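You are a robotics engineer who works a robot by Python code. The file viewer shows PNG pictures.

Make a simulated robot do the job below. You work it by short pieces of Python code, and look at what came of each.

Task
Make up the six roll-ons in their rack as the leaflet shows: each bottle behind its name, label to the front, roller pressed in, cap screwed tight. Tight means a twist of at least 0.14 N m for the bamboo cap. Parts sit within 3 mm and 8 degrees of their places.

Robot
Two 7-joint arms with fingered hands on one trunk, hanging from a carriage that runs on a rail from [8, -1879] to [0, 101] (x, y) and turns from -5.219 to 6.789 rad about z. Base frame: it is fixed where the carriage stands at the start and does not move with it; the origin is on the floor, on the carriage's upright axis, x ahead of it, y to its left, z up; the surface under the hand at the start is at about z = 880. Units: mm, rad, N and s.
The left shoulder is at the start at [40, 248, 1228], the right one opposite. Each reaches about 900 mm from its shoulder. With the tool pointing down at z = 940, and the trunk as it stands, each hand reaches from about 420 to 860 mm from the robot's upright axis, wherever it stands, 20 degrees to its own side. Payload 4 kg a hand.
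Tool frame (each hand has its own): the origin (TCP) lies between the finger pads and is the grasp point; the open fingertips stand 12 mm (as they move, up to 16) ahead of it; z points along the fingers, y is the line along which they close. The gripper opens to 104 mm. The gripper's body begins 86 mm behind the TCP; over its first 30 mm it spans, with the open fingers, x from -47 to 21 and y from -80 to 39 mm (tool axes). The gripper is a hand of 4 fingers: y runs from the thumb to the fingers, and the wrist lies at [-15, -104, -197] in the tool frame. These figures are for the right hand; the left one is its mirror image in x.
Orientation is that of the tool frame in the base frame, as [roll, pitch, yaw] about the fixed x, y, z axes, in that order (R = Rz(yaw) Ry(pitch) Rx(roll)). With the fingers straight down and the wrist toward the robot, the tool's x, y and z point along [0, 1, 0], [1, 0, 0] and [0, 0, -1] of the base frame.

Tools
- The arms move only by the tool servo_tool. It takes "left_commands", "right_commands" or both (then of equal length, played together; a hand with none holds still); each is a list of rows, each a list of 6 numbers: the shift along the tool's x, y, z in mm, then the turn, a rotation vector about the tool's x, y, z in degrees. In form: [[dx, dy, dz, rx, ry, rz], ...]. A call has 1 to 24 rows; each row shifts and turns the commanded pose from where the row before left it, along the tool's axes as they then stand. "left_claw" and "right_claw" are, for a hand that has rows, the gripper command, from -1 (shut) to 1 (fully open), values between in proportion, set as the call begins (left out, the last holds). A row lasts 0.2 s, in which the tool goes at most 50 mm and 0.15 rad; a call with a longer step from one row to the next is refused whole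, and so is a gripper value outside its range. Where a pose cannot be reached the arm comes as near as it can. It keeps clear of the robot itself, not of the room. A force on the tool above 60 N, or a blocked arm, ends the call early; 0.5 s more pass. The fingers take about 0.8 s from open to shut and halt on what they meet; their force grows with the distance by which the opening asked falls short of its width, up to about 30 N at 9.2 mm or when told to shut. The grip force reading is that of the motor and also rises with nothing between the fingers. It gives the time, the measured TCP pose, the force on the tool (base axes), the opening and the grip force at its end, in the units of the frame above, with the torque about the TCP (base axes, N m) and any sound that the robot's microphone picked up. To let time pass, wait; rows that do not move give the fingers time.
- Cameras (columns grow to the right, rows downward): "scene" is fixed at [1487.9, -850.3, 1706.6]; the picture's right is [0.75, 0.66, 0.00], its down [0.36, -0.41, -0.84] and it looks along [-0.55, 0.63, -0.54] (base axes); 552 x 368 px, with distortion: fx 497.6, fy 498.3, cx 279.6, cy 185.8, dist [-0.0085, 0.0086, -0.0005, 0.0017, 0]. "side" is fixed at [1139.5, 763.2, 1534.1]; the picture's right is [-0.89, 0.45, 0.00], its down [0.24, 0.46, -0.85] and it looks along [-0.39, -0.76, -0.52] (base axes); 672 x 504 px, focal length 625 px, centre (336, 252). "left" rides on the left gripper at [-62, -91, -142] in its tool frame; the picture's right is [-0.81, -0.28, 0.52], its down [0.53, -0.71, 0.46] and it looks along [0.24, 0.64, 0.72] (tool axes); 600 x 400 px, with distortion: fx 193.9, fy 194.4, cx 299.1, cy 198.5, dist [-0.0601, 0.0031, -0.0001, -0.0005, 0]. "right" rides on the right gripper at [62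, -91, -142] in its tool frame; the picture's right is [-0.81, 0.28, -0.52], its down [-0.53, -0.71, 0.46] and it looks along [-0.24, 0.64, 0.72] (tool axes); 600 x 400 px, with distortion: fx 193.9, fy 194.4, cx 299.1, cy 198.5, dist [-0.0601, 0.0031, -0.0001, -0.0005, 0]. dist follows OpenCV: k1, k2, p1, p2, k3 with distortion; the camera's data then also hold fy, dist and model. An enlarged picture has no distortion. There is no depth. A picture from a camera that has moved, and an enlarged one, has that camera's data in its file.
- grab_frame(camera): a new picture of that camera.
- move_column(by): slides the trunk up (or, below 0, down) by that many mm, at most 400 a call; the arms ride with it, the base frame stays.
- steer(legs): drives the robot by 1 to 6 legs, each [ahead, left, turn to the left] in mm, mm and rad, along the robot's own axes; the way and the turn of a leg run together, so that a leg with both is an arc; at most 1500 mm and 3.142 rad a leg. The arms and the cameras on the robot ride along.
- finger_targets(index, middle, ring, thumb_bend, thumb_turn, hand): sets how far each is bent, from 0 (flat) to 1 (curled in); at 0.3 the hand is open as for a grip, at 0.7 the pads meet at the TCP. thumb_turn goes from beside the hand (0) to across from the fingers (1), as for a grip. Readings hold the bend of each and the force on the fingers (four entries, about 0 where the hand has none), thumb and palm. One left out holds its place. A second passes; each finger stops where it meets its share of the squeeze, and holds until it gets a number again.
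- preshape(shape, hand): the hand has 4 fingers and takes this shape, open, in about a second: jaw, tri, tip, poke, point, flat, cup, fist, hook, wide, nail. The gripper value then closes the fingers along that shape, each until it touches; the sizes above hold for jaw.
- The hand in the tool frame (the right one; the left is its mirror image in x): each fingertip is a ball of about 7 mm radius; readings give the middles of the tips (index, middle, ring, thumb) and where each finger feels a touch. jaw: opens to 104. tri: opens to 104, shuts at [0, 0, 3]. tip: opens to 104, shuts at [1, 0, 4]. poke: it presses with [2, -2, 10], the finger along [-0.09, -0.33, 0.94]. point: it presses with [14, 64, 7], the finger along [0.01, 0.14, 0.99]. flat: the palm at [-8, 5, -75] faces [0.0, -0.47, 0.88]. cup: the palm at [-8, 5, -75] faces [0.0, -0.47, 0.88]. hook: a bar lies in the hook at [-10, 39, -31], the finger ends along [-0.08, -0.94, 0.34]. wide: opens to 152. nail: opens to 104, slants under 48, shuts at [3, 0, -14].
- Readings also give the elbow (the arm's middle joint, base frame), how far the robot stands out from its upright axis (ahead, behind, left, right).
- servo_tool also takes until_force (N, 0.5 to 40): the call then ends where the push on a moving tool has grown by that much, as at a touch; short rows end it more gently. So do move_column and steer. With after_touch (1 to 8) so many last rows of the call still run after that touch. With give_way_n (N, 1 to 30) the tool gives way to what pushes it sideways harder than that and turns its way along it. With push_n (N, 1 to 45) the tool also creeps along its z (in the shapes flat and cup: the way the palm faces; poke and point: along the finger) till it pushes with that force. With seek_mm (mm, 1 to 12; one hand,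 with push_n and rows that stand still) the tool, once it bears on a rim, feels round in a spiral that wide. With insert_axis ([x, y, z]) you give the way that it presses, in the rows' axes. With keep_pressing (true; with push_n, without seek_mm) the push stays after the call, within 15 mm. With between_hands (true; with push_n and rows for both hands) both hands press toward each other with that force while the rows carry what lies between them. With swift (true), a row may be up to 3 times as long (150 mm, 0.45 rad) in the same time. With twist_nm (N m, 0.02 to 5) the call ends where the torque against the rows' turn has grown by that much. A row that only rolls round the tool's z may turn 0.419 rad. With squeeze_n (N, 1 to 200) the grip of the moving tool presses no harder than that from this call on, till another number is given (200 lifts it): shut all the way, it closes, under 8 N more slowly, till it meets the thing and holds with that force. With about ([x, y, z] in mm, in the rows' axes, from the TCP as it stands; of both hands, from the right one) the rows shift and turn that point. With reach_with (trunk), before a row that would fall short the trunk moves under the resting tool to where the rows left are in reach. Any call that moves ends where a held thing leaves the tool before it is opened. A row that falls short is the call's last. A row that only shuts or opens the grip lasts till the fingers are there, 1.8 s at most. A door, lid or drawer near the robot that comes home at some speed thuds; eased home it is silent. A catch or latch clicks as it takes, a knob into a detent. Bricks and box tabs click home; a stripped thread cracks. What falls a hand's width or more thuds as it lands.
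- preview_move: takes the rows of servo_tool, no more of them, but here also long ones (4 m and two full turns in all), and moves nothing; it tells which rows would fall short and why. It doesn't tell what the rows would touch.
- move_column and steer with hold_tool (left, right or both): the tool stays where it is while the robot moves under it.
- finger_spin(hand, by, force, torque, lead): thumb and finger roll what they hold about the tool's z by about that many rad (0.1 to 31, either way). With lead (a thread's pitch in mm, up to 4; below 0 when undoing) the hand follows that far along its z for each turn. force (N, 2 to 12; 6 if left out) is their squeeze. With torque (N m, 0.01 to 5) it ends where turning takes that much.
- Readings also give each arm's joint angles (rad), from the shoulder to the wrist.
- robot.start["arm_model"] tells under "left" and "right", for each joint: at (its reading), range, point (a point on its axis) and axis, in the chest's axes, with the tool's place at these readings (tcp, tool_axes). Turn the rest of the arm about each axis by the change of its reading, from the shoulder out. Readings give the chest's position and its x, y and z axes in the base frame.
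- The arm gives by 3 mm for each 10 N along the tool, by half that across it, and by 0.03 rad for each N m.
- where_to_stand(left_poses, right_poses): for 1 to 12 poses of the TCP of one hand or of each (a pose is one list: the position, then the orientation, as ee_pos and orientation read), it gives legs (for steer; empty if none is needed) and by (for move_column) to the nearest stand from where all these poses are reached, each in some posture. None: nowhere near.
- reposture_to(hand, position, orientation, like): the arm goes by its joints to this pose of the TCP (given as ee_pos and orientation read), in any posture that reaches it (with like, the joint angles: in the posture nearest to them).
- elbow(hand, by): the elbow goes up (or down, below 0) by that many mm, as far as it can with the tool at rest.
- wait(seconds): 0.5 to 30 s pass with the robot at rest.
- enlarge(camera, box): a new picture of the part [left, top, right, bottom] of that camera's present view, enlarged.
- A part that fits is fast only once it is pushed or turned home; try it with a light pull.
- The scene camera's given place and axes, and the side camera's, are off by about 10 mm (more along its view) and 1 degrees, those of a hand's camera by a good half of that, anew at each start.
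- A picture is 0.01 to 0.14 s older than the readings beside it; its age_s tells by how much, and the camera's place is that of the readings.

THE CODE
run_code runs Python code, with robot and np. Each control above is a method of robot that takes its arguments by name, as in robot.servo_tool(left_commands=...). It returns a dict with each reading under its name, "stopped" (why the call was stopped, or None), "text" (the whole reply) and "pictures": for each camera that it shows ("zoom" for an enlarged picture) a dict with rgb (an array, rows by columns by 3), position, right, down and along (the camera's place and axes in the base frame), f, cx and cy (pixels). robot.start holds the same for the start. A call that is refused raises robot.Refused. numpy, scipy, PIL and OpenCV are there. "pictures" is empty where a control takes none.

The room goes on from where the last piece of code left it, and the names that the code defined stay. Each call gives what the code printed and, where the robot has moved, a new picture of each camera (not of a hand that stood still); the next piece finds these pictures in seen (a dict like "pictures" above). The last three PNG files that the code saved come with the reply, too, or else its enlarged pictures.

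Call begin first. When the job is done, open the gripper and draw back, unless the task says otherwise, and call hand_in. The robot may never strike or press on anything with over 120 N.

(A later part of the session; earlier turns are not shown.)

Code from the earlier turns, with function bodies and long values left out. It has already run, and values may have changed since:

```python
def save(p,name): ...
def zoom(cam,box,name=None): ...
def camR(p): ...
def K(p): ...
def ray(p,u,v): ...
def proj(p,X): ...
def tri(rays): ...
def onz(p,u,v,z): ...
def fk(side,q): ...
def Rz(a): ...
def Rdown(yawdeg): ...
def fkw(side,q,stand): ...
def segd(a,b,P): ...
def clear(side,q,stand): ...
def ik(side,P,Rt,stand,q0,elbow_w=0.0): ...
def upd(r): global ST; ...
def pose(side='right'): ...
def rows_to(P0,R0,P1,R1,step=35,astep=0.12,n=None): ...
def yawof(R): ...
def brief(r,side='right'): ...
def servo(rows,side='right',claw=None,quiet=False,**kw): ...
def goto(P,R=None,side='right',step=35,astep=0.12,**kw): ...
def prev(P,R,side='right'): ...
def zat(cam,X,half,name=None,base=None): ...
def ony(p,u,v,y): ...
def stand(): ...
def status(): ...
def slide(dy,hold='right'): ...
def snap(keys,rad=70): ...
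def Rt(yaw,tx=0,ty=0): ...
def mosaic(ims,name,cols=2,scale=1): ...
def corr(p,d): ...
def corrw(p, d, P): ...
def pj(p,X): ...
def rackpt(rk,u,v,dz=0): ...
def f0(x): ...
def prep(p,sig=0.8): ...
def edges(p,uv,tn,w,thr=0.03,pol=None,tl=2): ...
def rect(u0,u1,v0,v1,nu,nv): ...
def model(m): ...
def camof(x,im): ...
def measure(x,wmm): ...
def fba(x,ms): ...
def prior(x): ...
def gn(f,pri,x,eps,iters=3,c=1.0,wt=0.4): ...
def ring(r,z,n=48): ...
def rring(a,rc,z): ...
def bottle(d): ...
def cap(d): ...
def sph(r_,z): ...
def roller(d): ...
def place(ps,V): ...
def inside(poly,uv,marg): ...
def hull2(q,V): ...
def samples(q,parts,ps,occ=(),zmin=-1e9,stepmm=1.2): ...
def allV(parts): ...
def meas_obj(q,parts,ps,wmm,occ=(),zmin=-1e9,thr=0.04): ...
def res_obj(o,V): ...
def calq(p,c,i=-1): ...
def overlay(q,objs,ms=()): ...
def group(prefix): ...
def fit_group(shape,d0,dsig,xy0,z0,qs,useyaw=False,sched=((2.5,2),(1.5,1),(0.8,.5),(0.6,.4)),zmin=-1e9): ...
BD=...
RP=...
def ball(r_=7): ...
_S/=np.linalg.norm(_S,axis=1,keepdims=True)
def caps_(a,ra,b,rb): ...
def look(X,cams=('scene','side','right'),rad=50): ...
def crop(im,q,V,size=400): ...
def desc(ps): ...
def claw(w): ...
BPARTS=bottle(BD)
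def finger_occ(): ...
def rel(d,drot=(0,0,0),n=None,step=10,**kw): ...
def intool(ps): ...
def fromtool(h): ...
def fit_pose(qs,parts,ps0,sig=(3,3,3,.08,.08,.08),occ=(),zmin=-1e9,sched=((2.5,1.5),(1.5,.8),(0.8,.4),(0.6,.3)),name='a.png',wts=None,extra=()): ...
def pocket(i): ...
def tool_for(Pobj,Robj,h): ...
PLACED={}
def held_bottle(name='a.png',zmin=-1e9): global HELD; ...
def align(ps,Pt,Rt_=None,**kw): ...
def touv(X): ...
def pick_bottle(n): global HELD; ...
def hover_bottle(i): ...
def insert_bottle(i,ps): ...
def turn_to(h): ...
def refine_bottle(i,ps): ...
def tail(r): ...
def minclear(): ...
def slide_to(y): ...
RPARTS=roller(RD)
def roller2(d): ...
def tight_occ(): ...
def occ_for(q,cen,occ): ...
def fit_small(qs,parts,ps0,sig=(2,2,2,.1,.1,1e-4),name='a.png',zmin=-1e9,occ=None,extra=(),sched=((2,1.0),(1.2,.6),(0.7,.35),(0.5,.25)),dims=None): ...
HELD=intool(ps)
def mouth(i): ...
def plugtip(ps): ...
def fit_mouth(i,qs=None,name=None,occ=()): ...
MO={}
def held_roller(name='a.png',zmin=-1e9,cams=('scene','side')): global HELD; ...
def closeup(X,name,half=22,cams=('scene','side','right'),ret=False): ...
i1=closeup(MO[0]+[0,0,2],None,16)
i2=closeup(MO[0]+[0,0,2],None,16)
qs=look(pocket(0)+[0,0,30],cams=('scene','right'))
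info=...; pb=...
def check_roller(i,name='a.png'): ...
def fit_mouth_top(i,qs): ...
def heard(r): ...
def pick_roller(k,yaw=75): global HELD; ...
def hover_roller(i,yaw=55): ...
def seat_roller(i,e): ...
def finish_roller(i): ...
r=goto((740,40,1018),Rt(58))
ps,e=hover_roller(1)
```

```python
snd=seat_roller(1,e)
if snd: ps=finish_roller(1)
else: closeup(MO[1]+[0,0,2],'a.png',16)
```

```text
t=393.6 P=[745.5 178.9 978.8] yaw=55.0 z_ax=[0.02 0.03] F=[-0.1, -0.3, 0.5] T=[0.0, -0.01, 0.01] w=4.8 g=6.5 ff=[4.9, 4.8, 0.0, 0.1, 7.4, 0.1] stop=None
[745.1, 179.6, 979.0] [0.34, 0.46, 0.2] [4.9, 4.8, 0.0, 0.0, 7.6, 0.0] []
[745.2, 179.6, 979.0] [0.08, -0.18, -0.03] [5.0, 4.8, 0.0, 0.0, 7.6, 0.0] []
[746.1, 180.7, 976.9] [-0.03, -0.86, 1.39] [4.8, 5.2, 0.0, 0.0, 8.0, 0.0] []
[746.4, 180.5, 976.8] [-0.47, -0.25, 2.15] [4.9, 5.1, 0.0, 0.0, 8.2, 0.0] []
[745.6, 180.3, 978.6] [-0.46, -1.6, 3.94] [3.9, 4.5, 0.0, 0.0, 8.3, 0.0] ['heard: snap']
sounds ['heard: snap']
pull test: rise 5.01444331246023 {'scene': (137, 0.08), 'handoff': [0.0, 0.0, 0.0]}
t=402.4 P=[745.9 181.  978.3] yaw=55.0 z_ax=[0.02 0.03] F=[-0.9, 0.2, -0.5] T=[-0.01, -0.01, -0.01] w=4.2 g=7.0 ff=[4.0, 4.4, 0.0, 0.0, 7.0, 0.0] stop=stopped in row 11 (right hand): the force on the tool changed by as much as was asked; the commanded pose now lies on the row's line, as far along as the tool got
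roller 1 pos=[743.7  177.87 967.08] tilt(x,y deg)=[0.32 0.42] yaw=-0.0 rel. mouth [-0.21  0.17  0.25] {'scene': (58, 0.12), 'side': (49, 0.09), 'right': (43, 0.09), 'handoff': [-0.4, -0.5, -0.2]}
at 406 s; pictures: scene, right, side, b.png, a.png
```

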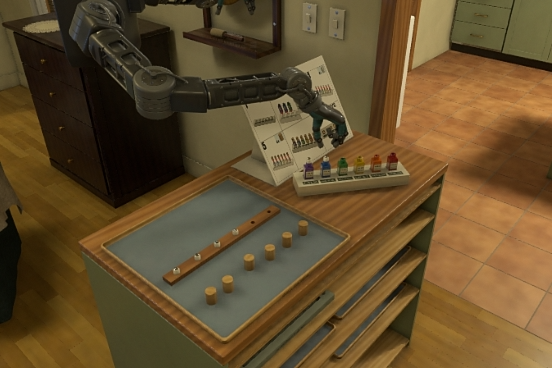

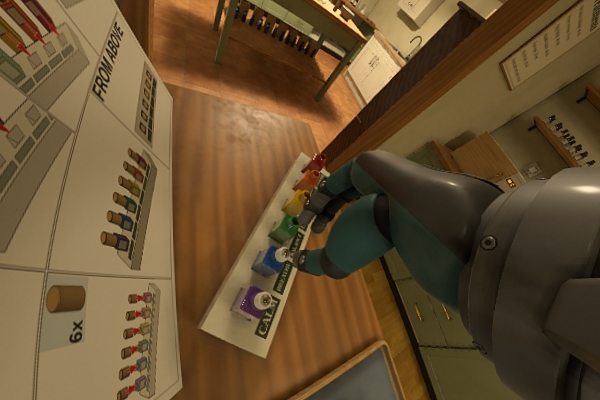

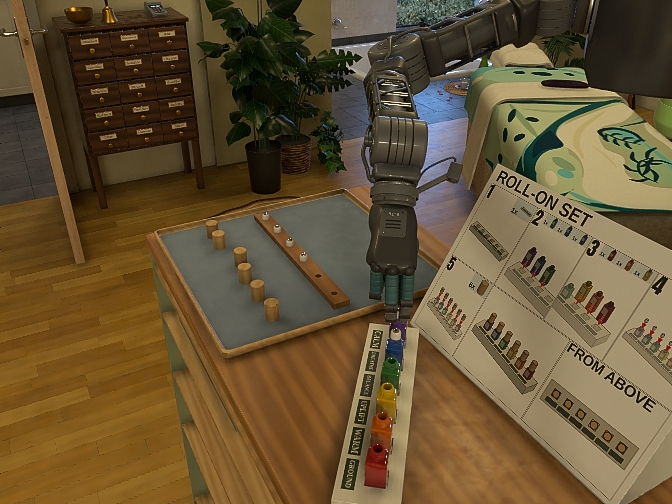

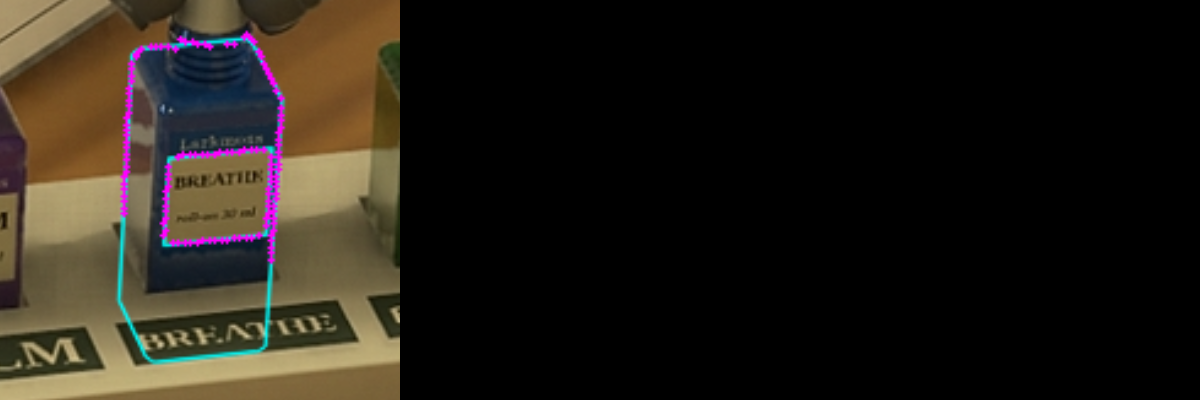

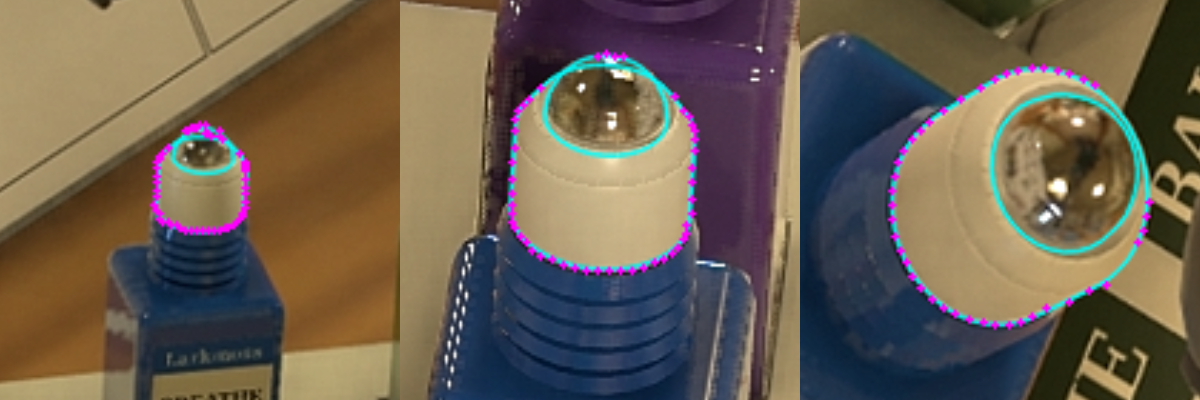

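```python
def brief(r,side='right'):
    P,R=pose(side)
    print(f"P={P} yaw={yawof(R):.1f} F={r[side+'_ft_force']} Tz={r[side+'_wrist_torque'][2]} w={r[side+'_gripper_width']} g={r[side+'_grasp_force']} ff={r[side+'_finger forces']}",('STOP '+r['stopped'][:70]) if r['stopped'] else '',heard(r) or '')
r=goto((740,20,1020),Rt(60)); r=goto((730,-100,1010),Rt(70)); slide_to(-70)
ps=pick_roller(3)
r=goto((745,40,1018),Rt(58)); slide_to(50)
ps,e=hover_roller(2)
snd=seat_roller(2,e)
if snd: ps=finish_roller(2)
else: closeup(MO[2]+[0,0,2],'a.png',16)
```

```text
P=[ 738.8   19.7 1018.5] yaw=59.9 F=[-0.4, -0.2, 0.3] Tz=-0.02 w=23.3 g=0.0 ff=[0.0, 0.0, 0.0, 0.0, 0.0, 0.0]  
P=[ 731.9  -99.  1011.7] yaw=69.9 F=[-0.6, 0.6, -0.1] Tz=-0.01 w=23.3 g=0.0 ff=[0.0, 0.1, 0.0, 0.1, 0.0, 0.0]  
P=[ 732.2 -100.2 1011.6] yaw=69.9 F=[-0.2, -0.4, -0.5] Tz=0.01 w=23.3 g=0.1 ff=[0.0, 0.0, 0.0, 0.0, 0.0, 0.0]  
stand [ -70.4     0.75 1330.2 ] q [0.709, 1.478, -0.97, 1.546, 1.881, -0.742, -0.62] elbow [455.7, -427.0, 1298.4] {'upper': 450, 'fore': 349, 'hand': 218, 'cam': 267} Lelbow [-133.5, 454.6, 1261.0]
>> 
stand [ -69.9     0.75 1330.2 ] q [0.569, 1.567, -1.033, 1.461, 2.272, -0.682, -1.101] elbow [439.8, -444.8, 1317.3] {'upper': 453, 'fore': 402, 'hand': 268, 'cam': 334} Lelbow [-133.5, 454.6, 1261.0]
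P=[ 724.2 -178.2  931.4] yaw=74.9 F=[0.8, 0.1, 0.2] Tz=0.01 w=24.4 g=0.0 ff=[0.0, 0.1, 0.1, 0.0, 0.0, 0.0]  
offset [  2.83   0.06 -33.22] {'right': (30, 0.04), 'handoff': [0.0, 0.0, 0.0]}
P=[ 727.4 -179.   915.7] yaw=74.9 F=[0.0, 0.2, 0.0] Tz=-0.02 w=24.4 g=0.1 ff=[0.0, 0.0, 0.0, 0.0, 0.1, 0.0]  
offset [ -1.97   0.69 -17.52] {'right': (41, 0.03), 'handoff': [0.0, 0.0, 0.0]}
P=[ 727.1 -179.9  910. ] yaw=74.9 F=[-0.2, -1.5, -0.8] Tz=0.01 w=28.2 g=0.0 ff=[0.0, 0.1, 0.1, 0.0, 0.0, 0.0] STOP stopped in row 11 (right hand): the force on the tool changed by as mu 
P=[ 727.1 -178.7  910.4] yaw=74.9 F=[0.4, -0.1, 0.9] Tz=0.01 w=3.8 g=7.3 ff=[6.0, 2.3, 0.0, 0.0, 7.1, 0.0]  
[[9.0, 7.9, 4.9], [-9.1, 7.6, 3.6], [-25.5, -4.5, -65.6], [-0.9, -13.3, 2.9]]
P=[ 724.7 -177.9  953.9] yaw=74.9 F=[-0.5, 0.3, -0.2] Tz=0.02 w=3.8 g=7.3 ff=[5.7, 2.4, 0.1, 0.0, 6.5, 0.0]  
pos=[ 725.49 -177.7   940.43] tilt(x,y deg)=[-0.2  -0.04] yaw=-0.0 {'scene': (38, 0.05), 'side': (31, 0.02), 'right': (19, 0.08), 'handoff': [-1.2, 0.1, -0.7]}
   in tool [-0.65  0.42 13.47] tilt [-0.1  -0.19]
P=[ 744.6   41.3 1017.3] yaw=58.3 F=[-0.5, 0.0, -0.2] Tz=0.0 w=4.1 g=5.1 ff=[5.3, 1.7, 0.0, 0.0, 4.9, 0.0]  
P=[ 744.4   40.8 1017.5] yaw=58.5 F=[-1.1, -1.1, 0.3] Tz=-0.01 w=2.5 g=5.2 ff=[4.4, 1.4, 0.1, 0.0, 4.5, 0.1]  
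stand [  48.9     0.75 1329.7 ] q [0.688, 1.426, -0.894, 1.573, 1.599, -0.738, -0.227] elbow [459.5, -298.0, 1284.3] {'upper': 355, 'fore': 247, 'hand': 157, 'cam': 156} Lelbow [-133.5, 577.1, 1262.1]
>> 
P=[ 775.9  220.4 1017.9] yaw=55.0 F=[-0.2, -0.3, 1.1] Tz=-0.01 w=4.4 g=5.0 ff=[4.7, 0.9, 0.0, 0.0, 4.2, 0.0]  
stand [  49.2     0.75 1329.7 ] q [0.976, 0.887, -0.923, 1.216, 1.178, -0.948, -0.005] elbow [500.4, -146.1, 1219.6] {'upper': 225, 'fore': 160, 'hand': 182, 'cam': 163} Lelbow [-133.5, 577.1, 1262.1]
pos=[775.21 219.09 980.23] tilt(x,y deg)=[-1.04 -1.11] yaw=-19.9 {'scene': (48, 0.17), 'side': (21, 0.02), 'handoff': [0.0, 0.0, 0.0]}
   in tool [ 1.16 -0.1  14.37] tilt [ 0.15 -1.47]
err [ 0.27 -0.44 -5.16]
pos=[775.5  219.48 978.74] tilt(x,y deg)=[-2.27 -1.52] yaw=-20.0 {'scene': (47, 0.18), 'side': (22, 0.05), 'handoff': [0.0, 0.0, 0.0]}
   in tool [ 1.8   0.8  14.26] tilt [ 0.92 -2.52]
err [-0.2  -0.9  -3.67]
pos=[774.7  218.66 978.32] tilt(x,y deg)=[-2.49 -2.2 ] yaw=-20.0 {'scene': (48, 0.08), 'side': (24, 0.03), 'handoff': [0.0, 0.0, 0.0]}
   in tool [ 1.92  0.8  15.28] tilt [ 0.72 -3.19]
err [ 0.57 -0.17 -3.26]
P=[775.1 217.8 982.7] yaw=55.0 F=[0.9, -0.3, -0.3] Tz=0.0 w=4.9 g=4.8 ff=[4.6, 1.4, 0.0, 0.0, 4.7, 0.1]  
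[776.4, 217.1, 981.3] [-0.22, -0.02, 0.34] [4.7, 1.3, 0.1, 0.0, 4.8, 0.1] []
[776.5, 217.2, 981.0] [-0.22, -0.07, 1.13] [4.9, 1.6, 0.0, 0.0, 5.5, 0.0] []
[776.5, 217.2, 981.0] [-0.15, -0.43, 1.55] [4.8, 1.7, 0.1, 0.1, 5.6, 0.1] []
[776.6, 216.8, 980.4] [-0.46, 0.19, 3.27] [5.8, 2.1, 0.0, 0.0, 8.2, 0.1] ['heard: snap']
sounds ['heard: snap']
pull test: rise 4.7534629811951845 {'scene': (138, 0.06), 'handoff': [0.0, 0.0, 0.0]}
P=[776.3 217.  982.1] yaw=54.8 F=[0.3, 0.7, 1.3] Tz=-0.02 w=3.5 g=5.0 ff=[4.5, 3.1, 0.1, 0.0, 4.5, 0.1] STOP stopped in row 11 (right hand): the force on the tool changed by as mu 
roller 2 pos=[775.18 218.94 967.02] tilt(x,y deg)=[0.69 0.91] yaw=-0.0 rel. mouth [-0.1   0.16  0.13] {'scene': (54, 0.14), 'side': (45, 0.08), 'right': (45, 0.06), 'handoff': [0.3, -0.1, 0.3]}
at 449 s; pictures: scene, right, left, side, c.png, b.png, a.png
```

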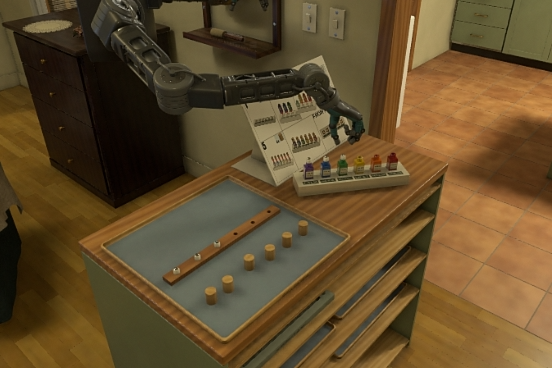

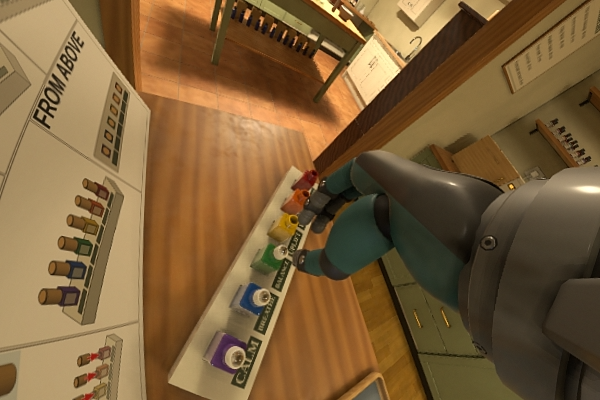

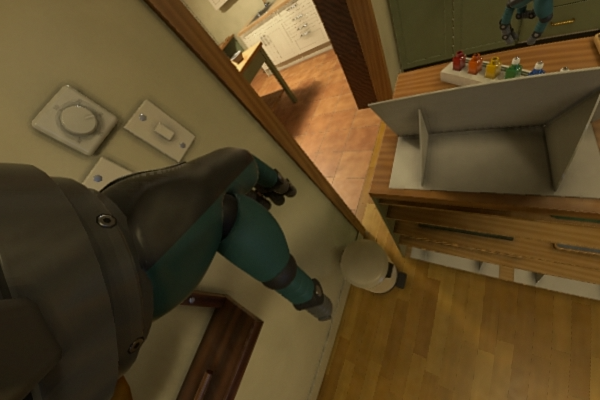

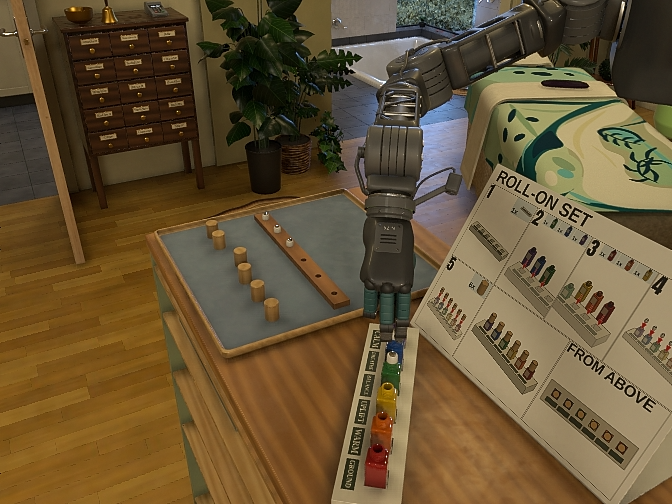

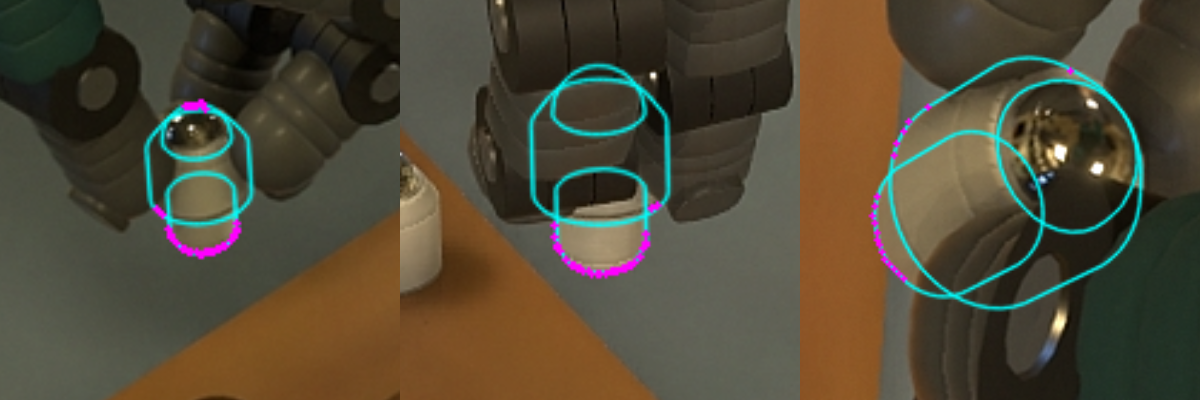

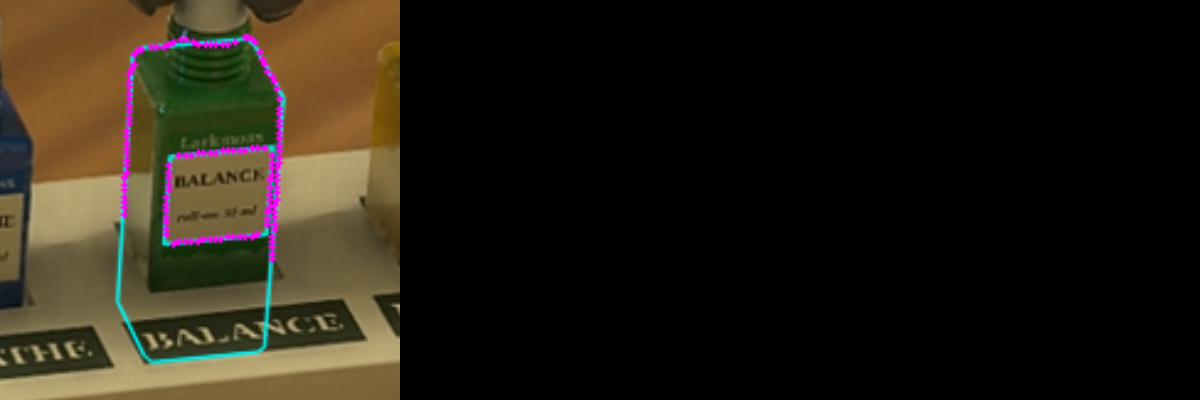

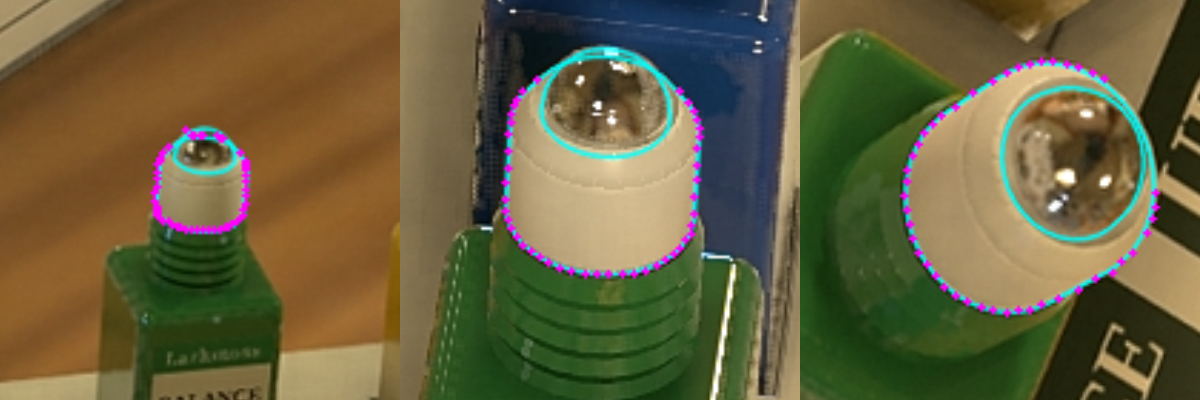

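```python
def ride_to(y):
    d=y-stand()[0]; r=slide(d,hold=None); tail(r)
def pick_roller(k,yaw=75):
    global HELD
    b=RP[k]
    r=goto((b[0],b[1],965),Rt(yaw),claw=claw(28),quiet=True); status()
    r=goto((b[0],b[1],932),Rt(yaw),step=10); assert 23<r['right_gripper_width']<31
    def off():
        qs=look(b[:3]+[0,0,8],cams=('right',),rad=30)
        ps,info=fit_pose(qs,RPARTS,b,sig=(2,2,.05,1e-4,1e-4,1e-4),occ=finger_occ(),name=None); P,R=pose(); d=ps[:3]-P-R[:,1]*0.3; print('offset',d,info); assert np.abs(d[:2]).max()<4.5; return d
    d=off(); r=rel([d[0]*.8,d[1]*.8,0],n=2,quiet=True); r=rel([0,0,915.5-pose()[0][2]],n=6,until_force=2); assert not r['stopped']
    for it in range(3):
        d=off()
        if np.linalg.norm(d[:2])<0.9: break
        r=rel([d[0]*.7,d[1]*.7,0],n=1,quiet=True)
    r=rel([0,0,-10],n=13,until_force=1.8); assert r['stopped'] and r['right_ee_pos'][2]<912
    r=servo([[0]*6]*3,claw=-1,squeeze_n=6,quiet=True); r=upd(robot.wait(seconds=1.0)); brief(r); print(r['right_fingertips'])
    assert r['right_grasp_force']>3.5
    HELD=(np.array([0.3,0,12.3]),intool(b)[1])
    r=rel([0,0,14],n=5,quiet=True); r=rel([0,0,30],n=3)
    ps=held_roller(name='c.png',cams=('scene','side','right'))
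    r=rel([0,0,1018-pose()[0][2]],step=25,quiet=True)
    return ps
r=goto((770,40,1022),Rt(58)); turn_to(1.05); r=goto((740,-60,1020),Rt(65)); status()
ride_to(-130)
ps=pick_roller(2)
```

```text
P=[ 769.2   41.1 1021.5] yaw=58.0 F=[-0.1, 0.2, -0.1] Tz=-0.01 w=25.7 g=0.0 ff=[0.0, 0.0, 0.0, 0.0, 0.0, 0.1]  
stand [  49.3     1.05 1329.8 ] q [0.635, 1.93, -1.257, 1.648, 2.332, -0.396, -0.661] elbow [486.1, -233.7, 1404.0] {'upper': 321, 'fore': 267, 'hand': 179, 'cam': 175} Lelbow [-283.9, 512.0, 1259.1]
P=[ 737.8  -59.6 1019.4] yaw=64.8 F=[-0.1, -1.2, 0.3] Tz=-0.05 w=25.7 g=0.1 ff=[0.0, 0.0, 0.1, 0.1, 0.1, 0.1]  
stand [  49.4     1.05 1329.2 ] q [1.028, 2.1, -1.651, 1.667, 2.524, -0.557, -1.117] elbow [430.4, -289.9, 1398.4] {'upper': 332, 'fore': 318, 'hand': 197, 'cam': 230} Lelbow [-285.1, 517.4, 1263.2]
P=[ 740.5 -237.3 1019.3] yaw=64.9 F=[-0.1, -0.1, 1.0] Tz=-0.02 w=25.7 g=0.0 ff=[0.0, 0.0, 0.0, 0.0, 0.0, 0.1]  
stand [-128.5     1.05 1328.5 ] q [1.025, 2.1, -1.648, 1.667, 2.522, -0.557, -1.114] elbow [433.6, -466.3, 1395.6] {'upper': 425, 'fore': 463, 'hand': 340, 'cam': 387} Lelbow [-285.6, 336.7, 1261.0]
>> 
stand [-127.8     1.05 1330.9 ] q [1.251, 2.025, -1.897, 1.573, 2.55, -0.635, -1.374] elbow [446.0, -466.0, 1354.7] {'upper': 426, 'fore': 458, 'hand': 327, 'cam': 396} Lelbow [-285.2, 333.8, 1262.1]
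P=[ 726.6 -242.6  933.2] yaw=75.0 F=[0.7, 0.2, 0.1] Tz=0.03 w=28.9 g=0.1 ff=[0.1, 0.0, 0.1, 0.0, 0.0, 0.0]  
offset [ -0.81  -0.69 -35.02] {'right': (36, 0.03), 'handoff': [0.0, -0.0, -0.0]}
P=[ 725.9 -242.4  915.6] yaw=74.8 F=[-0.4, 0.7, 1.0] Tz=0.0 w=28.9 g=0.1 ff=[0.1, 0.1, 0.0, 0.1, 0.0, 0.0]  
offset [ -0.88   0.19 -17.42] {'right': (40, 0.04), 'handoff': [-0.0, -0.0, -0.0]}
offset [ -0.96   0.11 -17.62] {'right': (39, 0.04), 'handoff': [-0.0, -0.0, -0.0]}
offset [  1.18   0.41 -16.92] {'right': (39, 0.06), 'handoff': [0.0, -0.0, -0.0]}
P=[ 724.9 -242.3  908.7] yaw=75.0 F=[0.1, -0.6, 0.7] Tz=-0.01 w=29.2 g=0.1 ff=[0.6, 0.0, 0.2, 0.1, 0.0, 0.0] STOP stopped in row 10 (right hand): the force on the tool changed by as mu 
P=[ 724.8 -242.5  908.9] yaw=74.8 F=[-0.8, 0.3, 1.3] Tz=0.02 w=7.0 g=5.9 ff=[2.8, 3.2, 0.1, 0.0, 5.9, 0.0]  
[[7.1, 7.2, 3.9], [-8.4, 11.7, 3.1], [-24.5, -4.9, -65.4], [0.3, -12.9, 3.0]]
P=[ 725.5 -240.6  954. ] yaw=75.0 F=[0.4, 0.0, 0.2] Tz=-0.02 w=6.5 g=5.9 ff=[2.5, 3.7, 0.2, 0.0, 4.7, 0.0]  
pos=[ 727.1  -240.81  941.93] tilt(x,y deg)=[-1.29  0.48] yaw=0.1 {'scene': (42, 0.05), 'side': (27, 0.13), 'right': (7, 1.27), 'handoff': [-0.6, -0.1, -0.4]}
   in tool [-1.6   0.31 12.07] tilt [ 1.37 -0.31]
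at 471 s; pictures: scene, right, left, side, c.png
```

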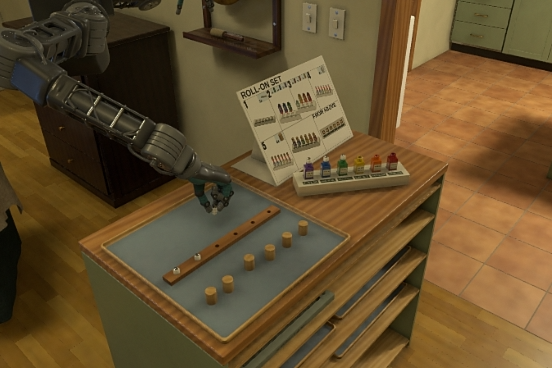

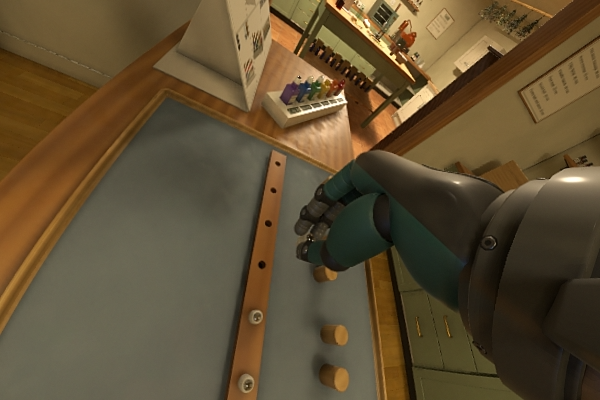

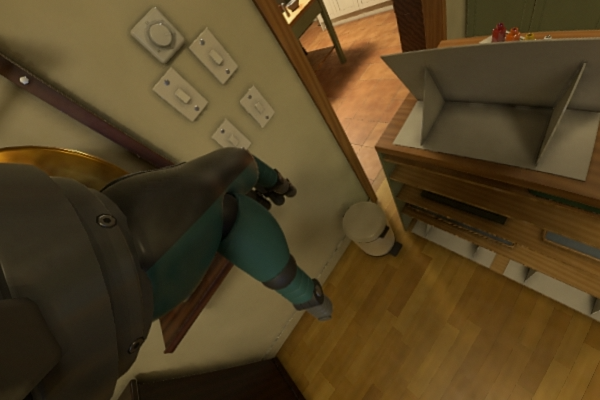

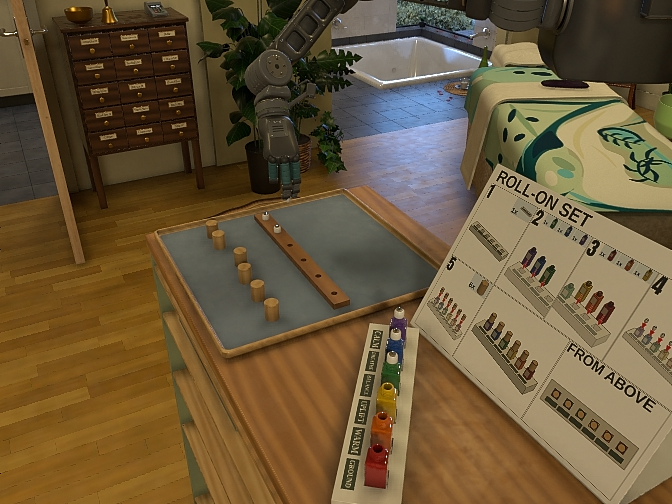

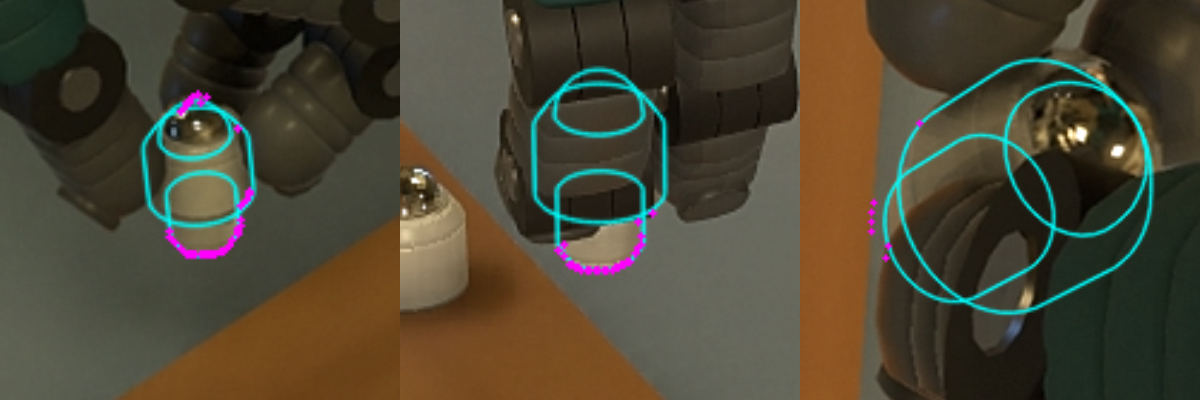

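```python
ride_to(65)
r=goto((790,110,1020),Rt(56)); status()
ps,e=hover_roller(3)
snd=seat_roller(3,e)
if snd: ps=finish_roller(3)
else: closeup(MO[3]+[0,0,2],'a.png',16)
```

```text
P=[ 723.6  -48.2 1016.7] yaw=74.8 F=[0.5, 0.6, -0.3] Tz=0.01 w=7.0 g=5.9 ff=[1.5, 3.9, 0.0, 0.0, 5.4, 0.1]  
stand [  63.3     1.05 1332.3 ] q [1.272, 2.105, -1.772, 1.637, 2.374, -0.737, -1.192] elbow [423.3, -285.5, 1369.2] {'upper': 327, 'fore': 311, 'hand': 179, 'cam': 231} Lelbow [-287.4, 531.3, 1262.0]
>> 
P=[ 788.4  110.6 1020.3] yaw=56.0 F=[-0.2, -0.7, 0.3] Tz=0.01 w=8.3 g=5.9 ff=[1.5, 4.5, 0.0, 0.0, 5.5, 0.0]  
stand [  63.8     1.05 1332.3 ] q [0.955, 1.766, -1.386, 1.566, 1.869, -0.517, -0.262] elbow [506.7, -204.6, 1358.6] {'upper': 296, 'fore': 243, 'hand': 194, 'cam': 176} Lelbow [-287.4, 531.3, 1262.0]
P=[ 808.1  260.  1016.9] yaw=55.0 F=[1.0, -0.9, 0.5] Tz=-0.02 w=8.3 g=6.0 ff=[1.5, 4.7, 0.1, 0.1, 5.4, 0.0]  
stand [  63.8     1.05 1332.3 ] q [1.009, 1.374, -1.216, 1.332, 1.478, -0.71, 0.054] elbow [550.3, -102.6, 1295.0] {'upper': 221, 'fore': 192, 'hand': 210, 'cam': 190} Lelbow [-287.4, 531.3, 1262.0]
pos=[809.14 259.93 984.88] tilt(x,y deg)=[0.03 1.43] yaw=-19.8 {'scene': (41, 0.14), 'side': (11, 0.18), 'handoff': [0.0, 0.0, 0.0]}
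   in tool [-2.33  1.47 11.71] tilt [0.74 0.99]
err [-1.81 -0.07 -9.78]
pos=[810.31 259.36 975.89] tilt(x,y deg)=[0.51 1.88] yaw=-19.7 {'scene': (45, 0.39), 'side': (11, 0.11), 'handoff': [0.0, 0.0, 0.0]}
   in tool [-3.35  2.59 11.91] tilt [0.6  1.63]
err [-2.92  0.56 -0.78]
pos=[806.74 260.82 977.46] tilt(x,y deg)=[1.01 1.2 ] yaw=-19.8 {'scene': (33, 0.15), 'side': (5, 0.04), 'handoff': [0.0, 0.0, 0.0]}
   in tool [-2.38  1.73 11.53] tilt [-0.19  1.42]
err [ 0.73 -1.   -2.36]
pos=[806.23 259.69 977.42] tilt(x,y deg)=[2.  1.7] yaw=-19.8 {'scene': (55, 0.14), 'side': (8, 0.07), 'handoff': [0.0, 0.0, 0.0]}
   in tool [-1.14  1.73 12.18] tilt [-0.9   2.28]
err [ 1.38  0.2  -2.32]
pos=[807.61 258.45 978.53] tilt(x,y deg)=[2.35 2.33] yaw=-19.8 {'scene': (54, 0.11), 'side': (10, 0.04), 'handoff': [0.0, 0.0, 0.0]}
   in tool [-1.93  0.92 11.87] tilt [-0.59  3.29]
err [ 0.05  1.53 -3.44]
Traceback (most recent call last):
  File "code59", line 5, in <module>
    snd=seat_roller(3,e)
  File "code55", line 35, in seat_roller
    assert np.linalg.norm(e[:2])<1.3
           ^^^^^^^^^^^^^^^^^^^^^^^^^
AssertionError
at 481 s; pictures: scene, right, left, side, a.png
```

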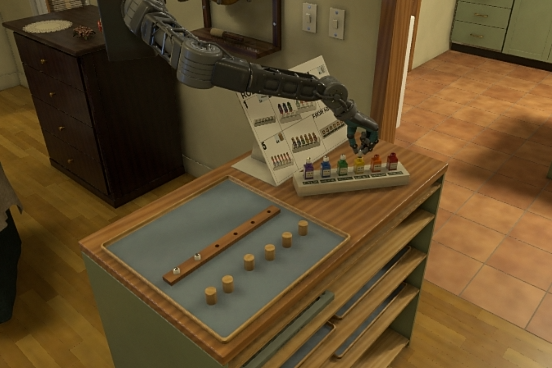

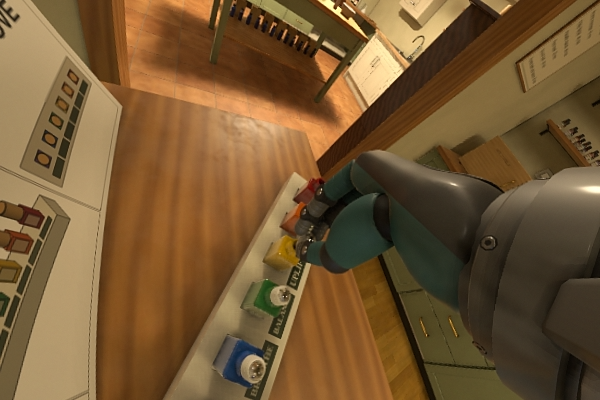

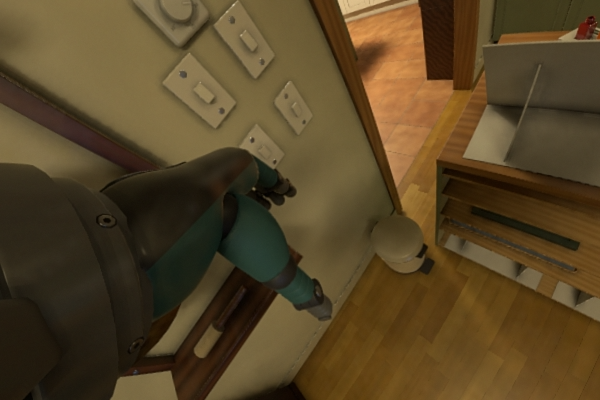

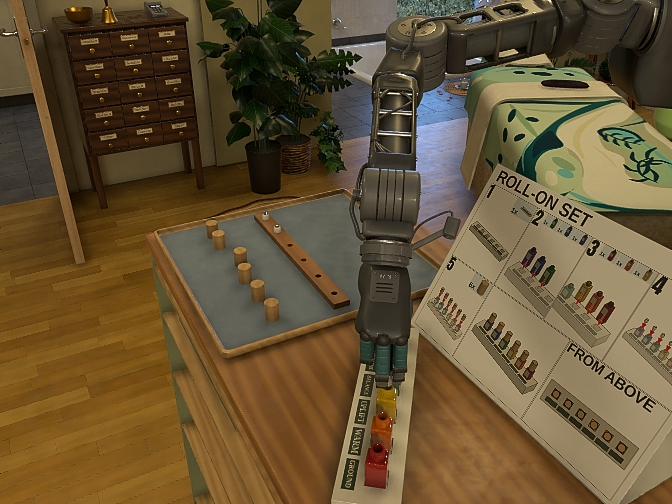

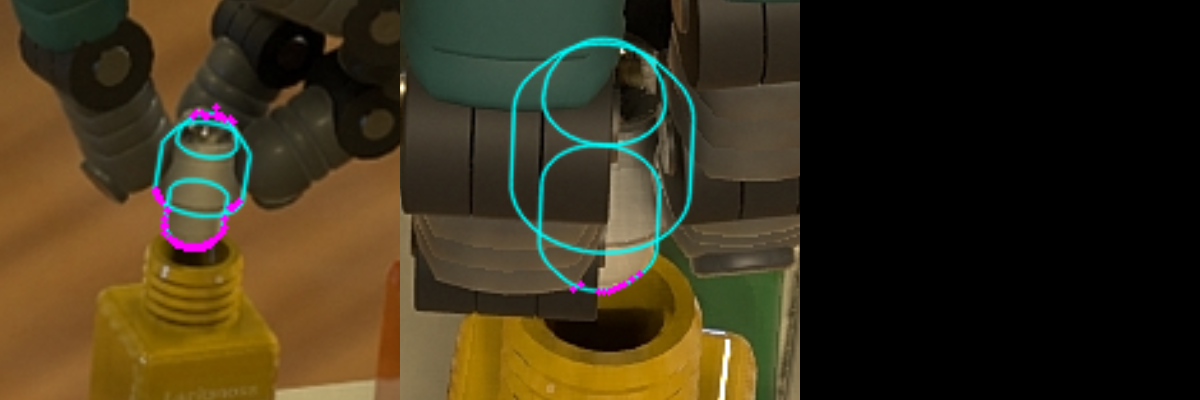

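```python
def centre_roller(i,tol=1.0,n=5):
    for k in range(n+1):
        ps=held_roller(); e=MO[i]-plugtip(ps); print('err',e)
        if np.linalg.norm(e[:2])<tol or k==n: break
        r=rel([e[0]*.5,e[1]*.5,0],n=1,quiet=True)
    return ps,e
ps,e=centre_roller(3)
closeup(MO[3]+[0,0,5],'b.png',18);
```

```text
pos=[807.53 259.53 978.04] tilt(x,y deg)=[1.95 2.81] yaw=-19.8 {'scene': (57, 0.11), 'side': (13, 0.05), 'handoff': [0.0, 0.0, 0.0]}
   in tool [-2.95  0.87 12.06] tilt [0.01 3.46]
err [ 0.08  0.52 -2.95]
at 481 s; pictures: a.png, b.png
```

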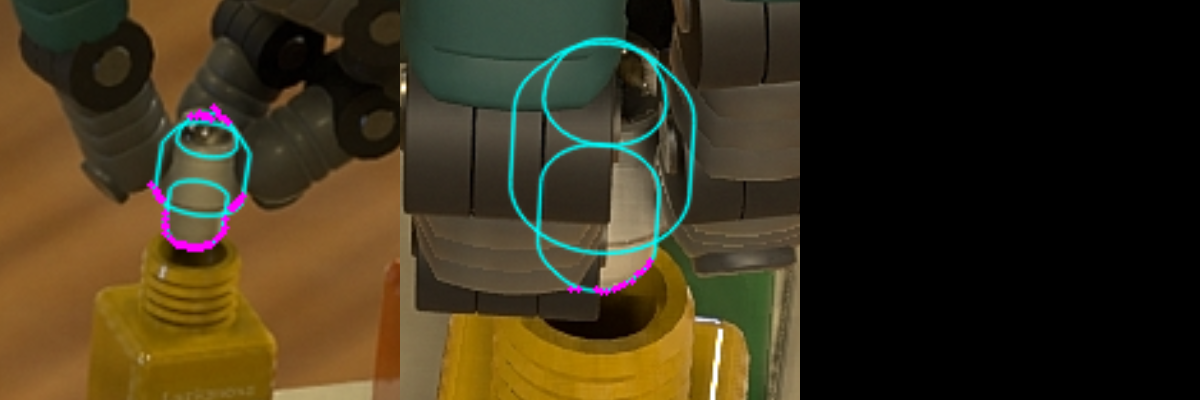

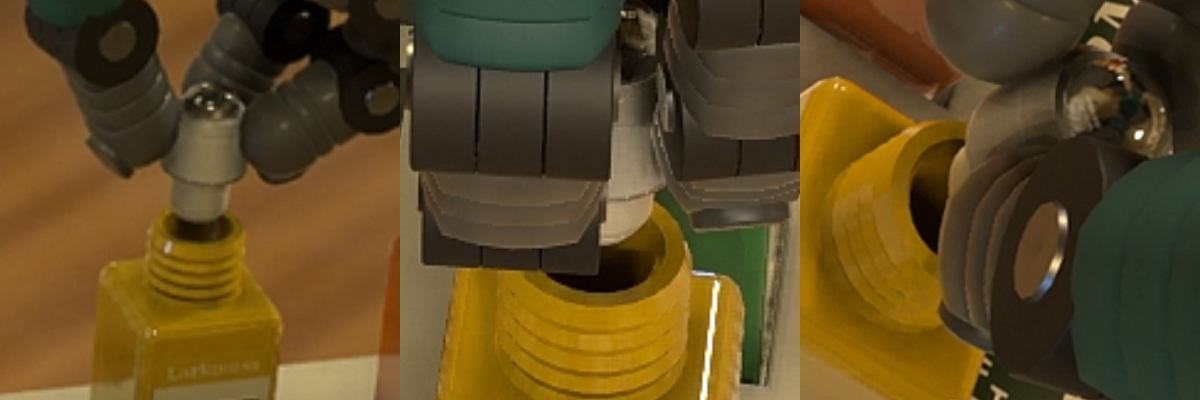

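```python
snd=seat_roller(3,e)
if snd: ps=finish_roller(3)
else: closeup(MO[3]+[0,0,2],'a.png',16)
```

```text
P=[806.5 260.4 978.7] yaw=55.1 F=[-0.2, -0.2, 0.8] Tz=-0.02 w=7.6 g=6.2 ff=[1.4, 4.5, 0.0, 0.1, 5.4, 0.0]  
[805.7, 261.2, 976.8] [0.14, -0.45, -0.07] [1.4, 4.5, 0.0, 0.0, 5.5, 0.0] []
[805.9, 261.2, 976.4] [-0.19, -0.19, 1.03] [1.5, 4.6, 0.0, 0.1, 5.8, 0.1] []
[805.9, 261.2, 976.4] [-0.35, -0.09, 1.19] [1.4, 4.7, 0.0, 0.0, 5.7, 0.0] []
[806.3, 259.4, 976.6] [-0.44, -0.1, 3.64] [1.5, 4.8, 0.1, 0.0, 6.2, 0.0] ['heard: snap']
sounds ['heard: snap']
pull test: rise 5.29716240431776 {'scene': (130, 0.12), 'handoff': [0.0, 0.0, 0.0]}
P=[805.2 260.1 977.4] yaw=55.1 F=[-0.5, -0.2, 1.0] Tz=-0.02 w=7.7 g=5.4 ff=[1.6, 5.1, 0.1, 0.1, 6.1, 0.0] STOP stopped in row 12 (right hand): the force on the tool changed by as mu 
roller 3 pos=[807.56 259.38 967.11] tilt(x,y deg)=[0.67 0.82] yaw=-0.0 rel. mouth [ 0.12 -0.05  0.37] {'scene': (57, 0.19), 'side': (45, 0.08), 'right': (45, 0.05), 'handoff': [0.4, 1.1, 0.5]}
at 497 s; pictures: scene, right, side, b.png, a.png
```

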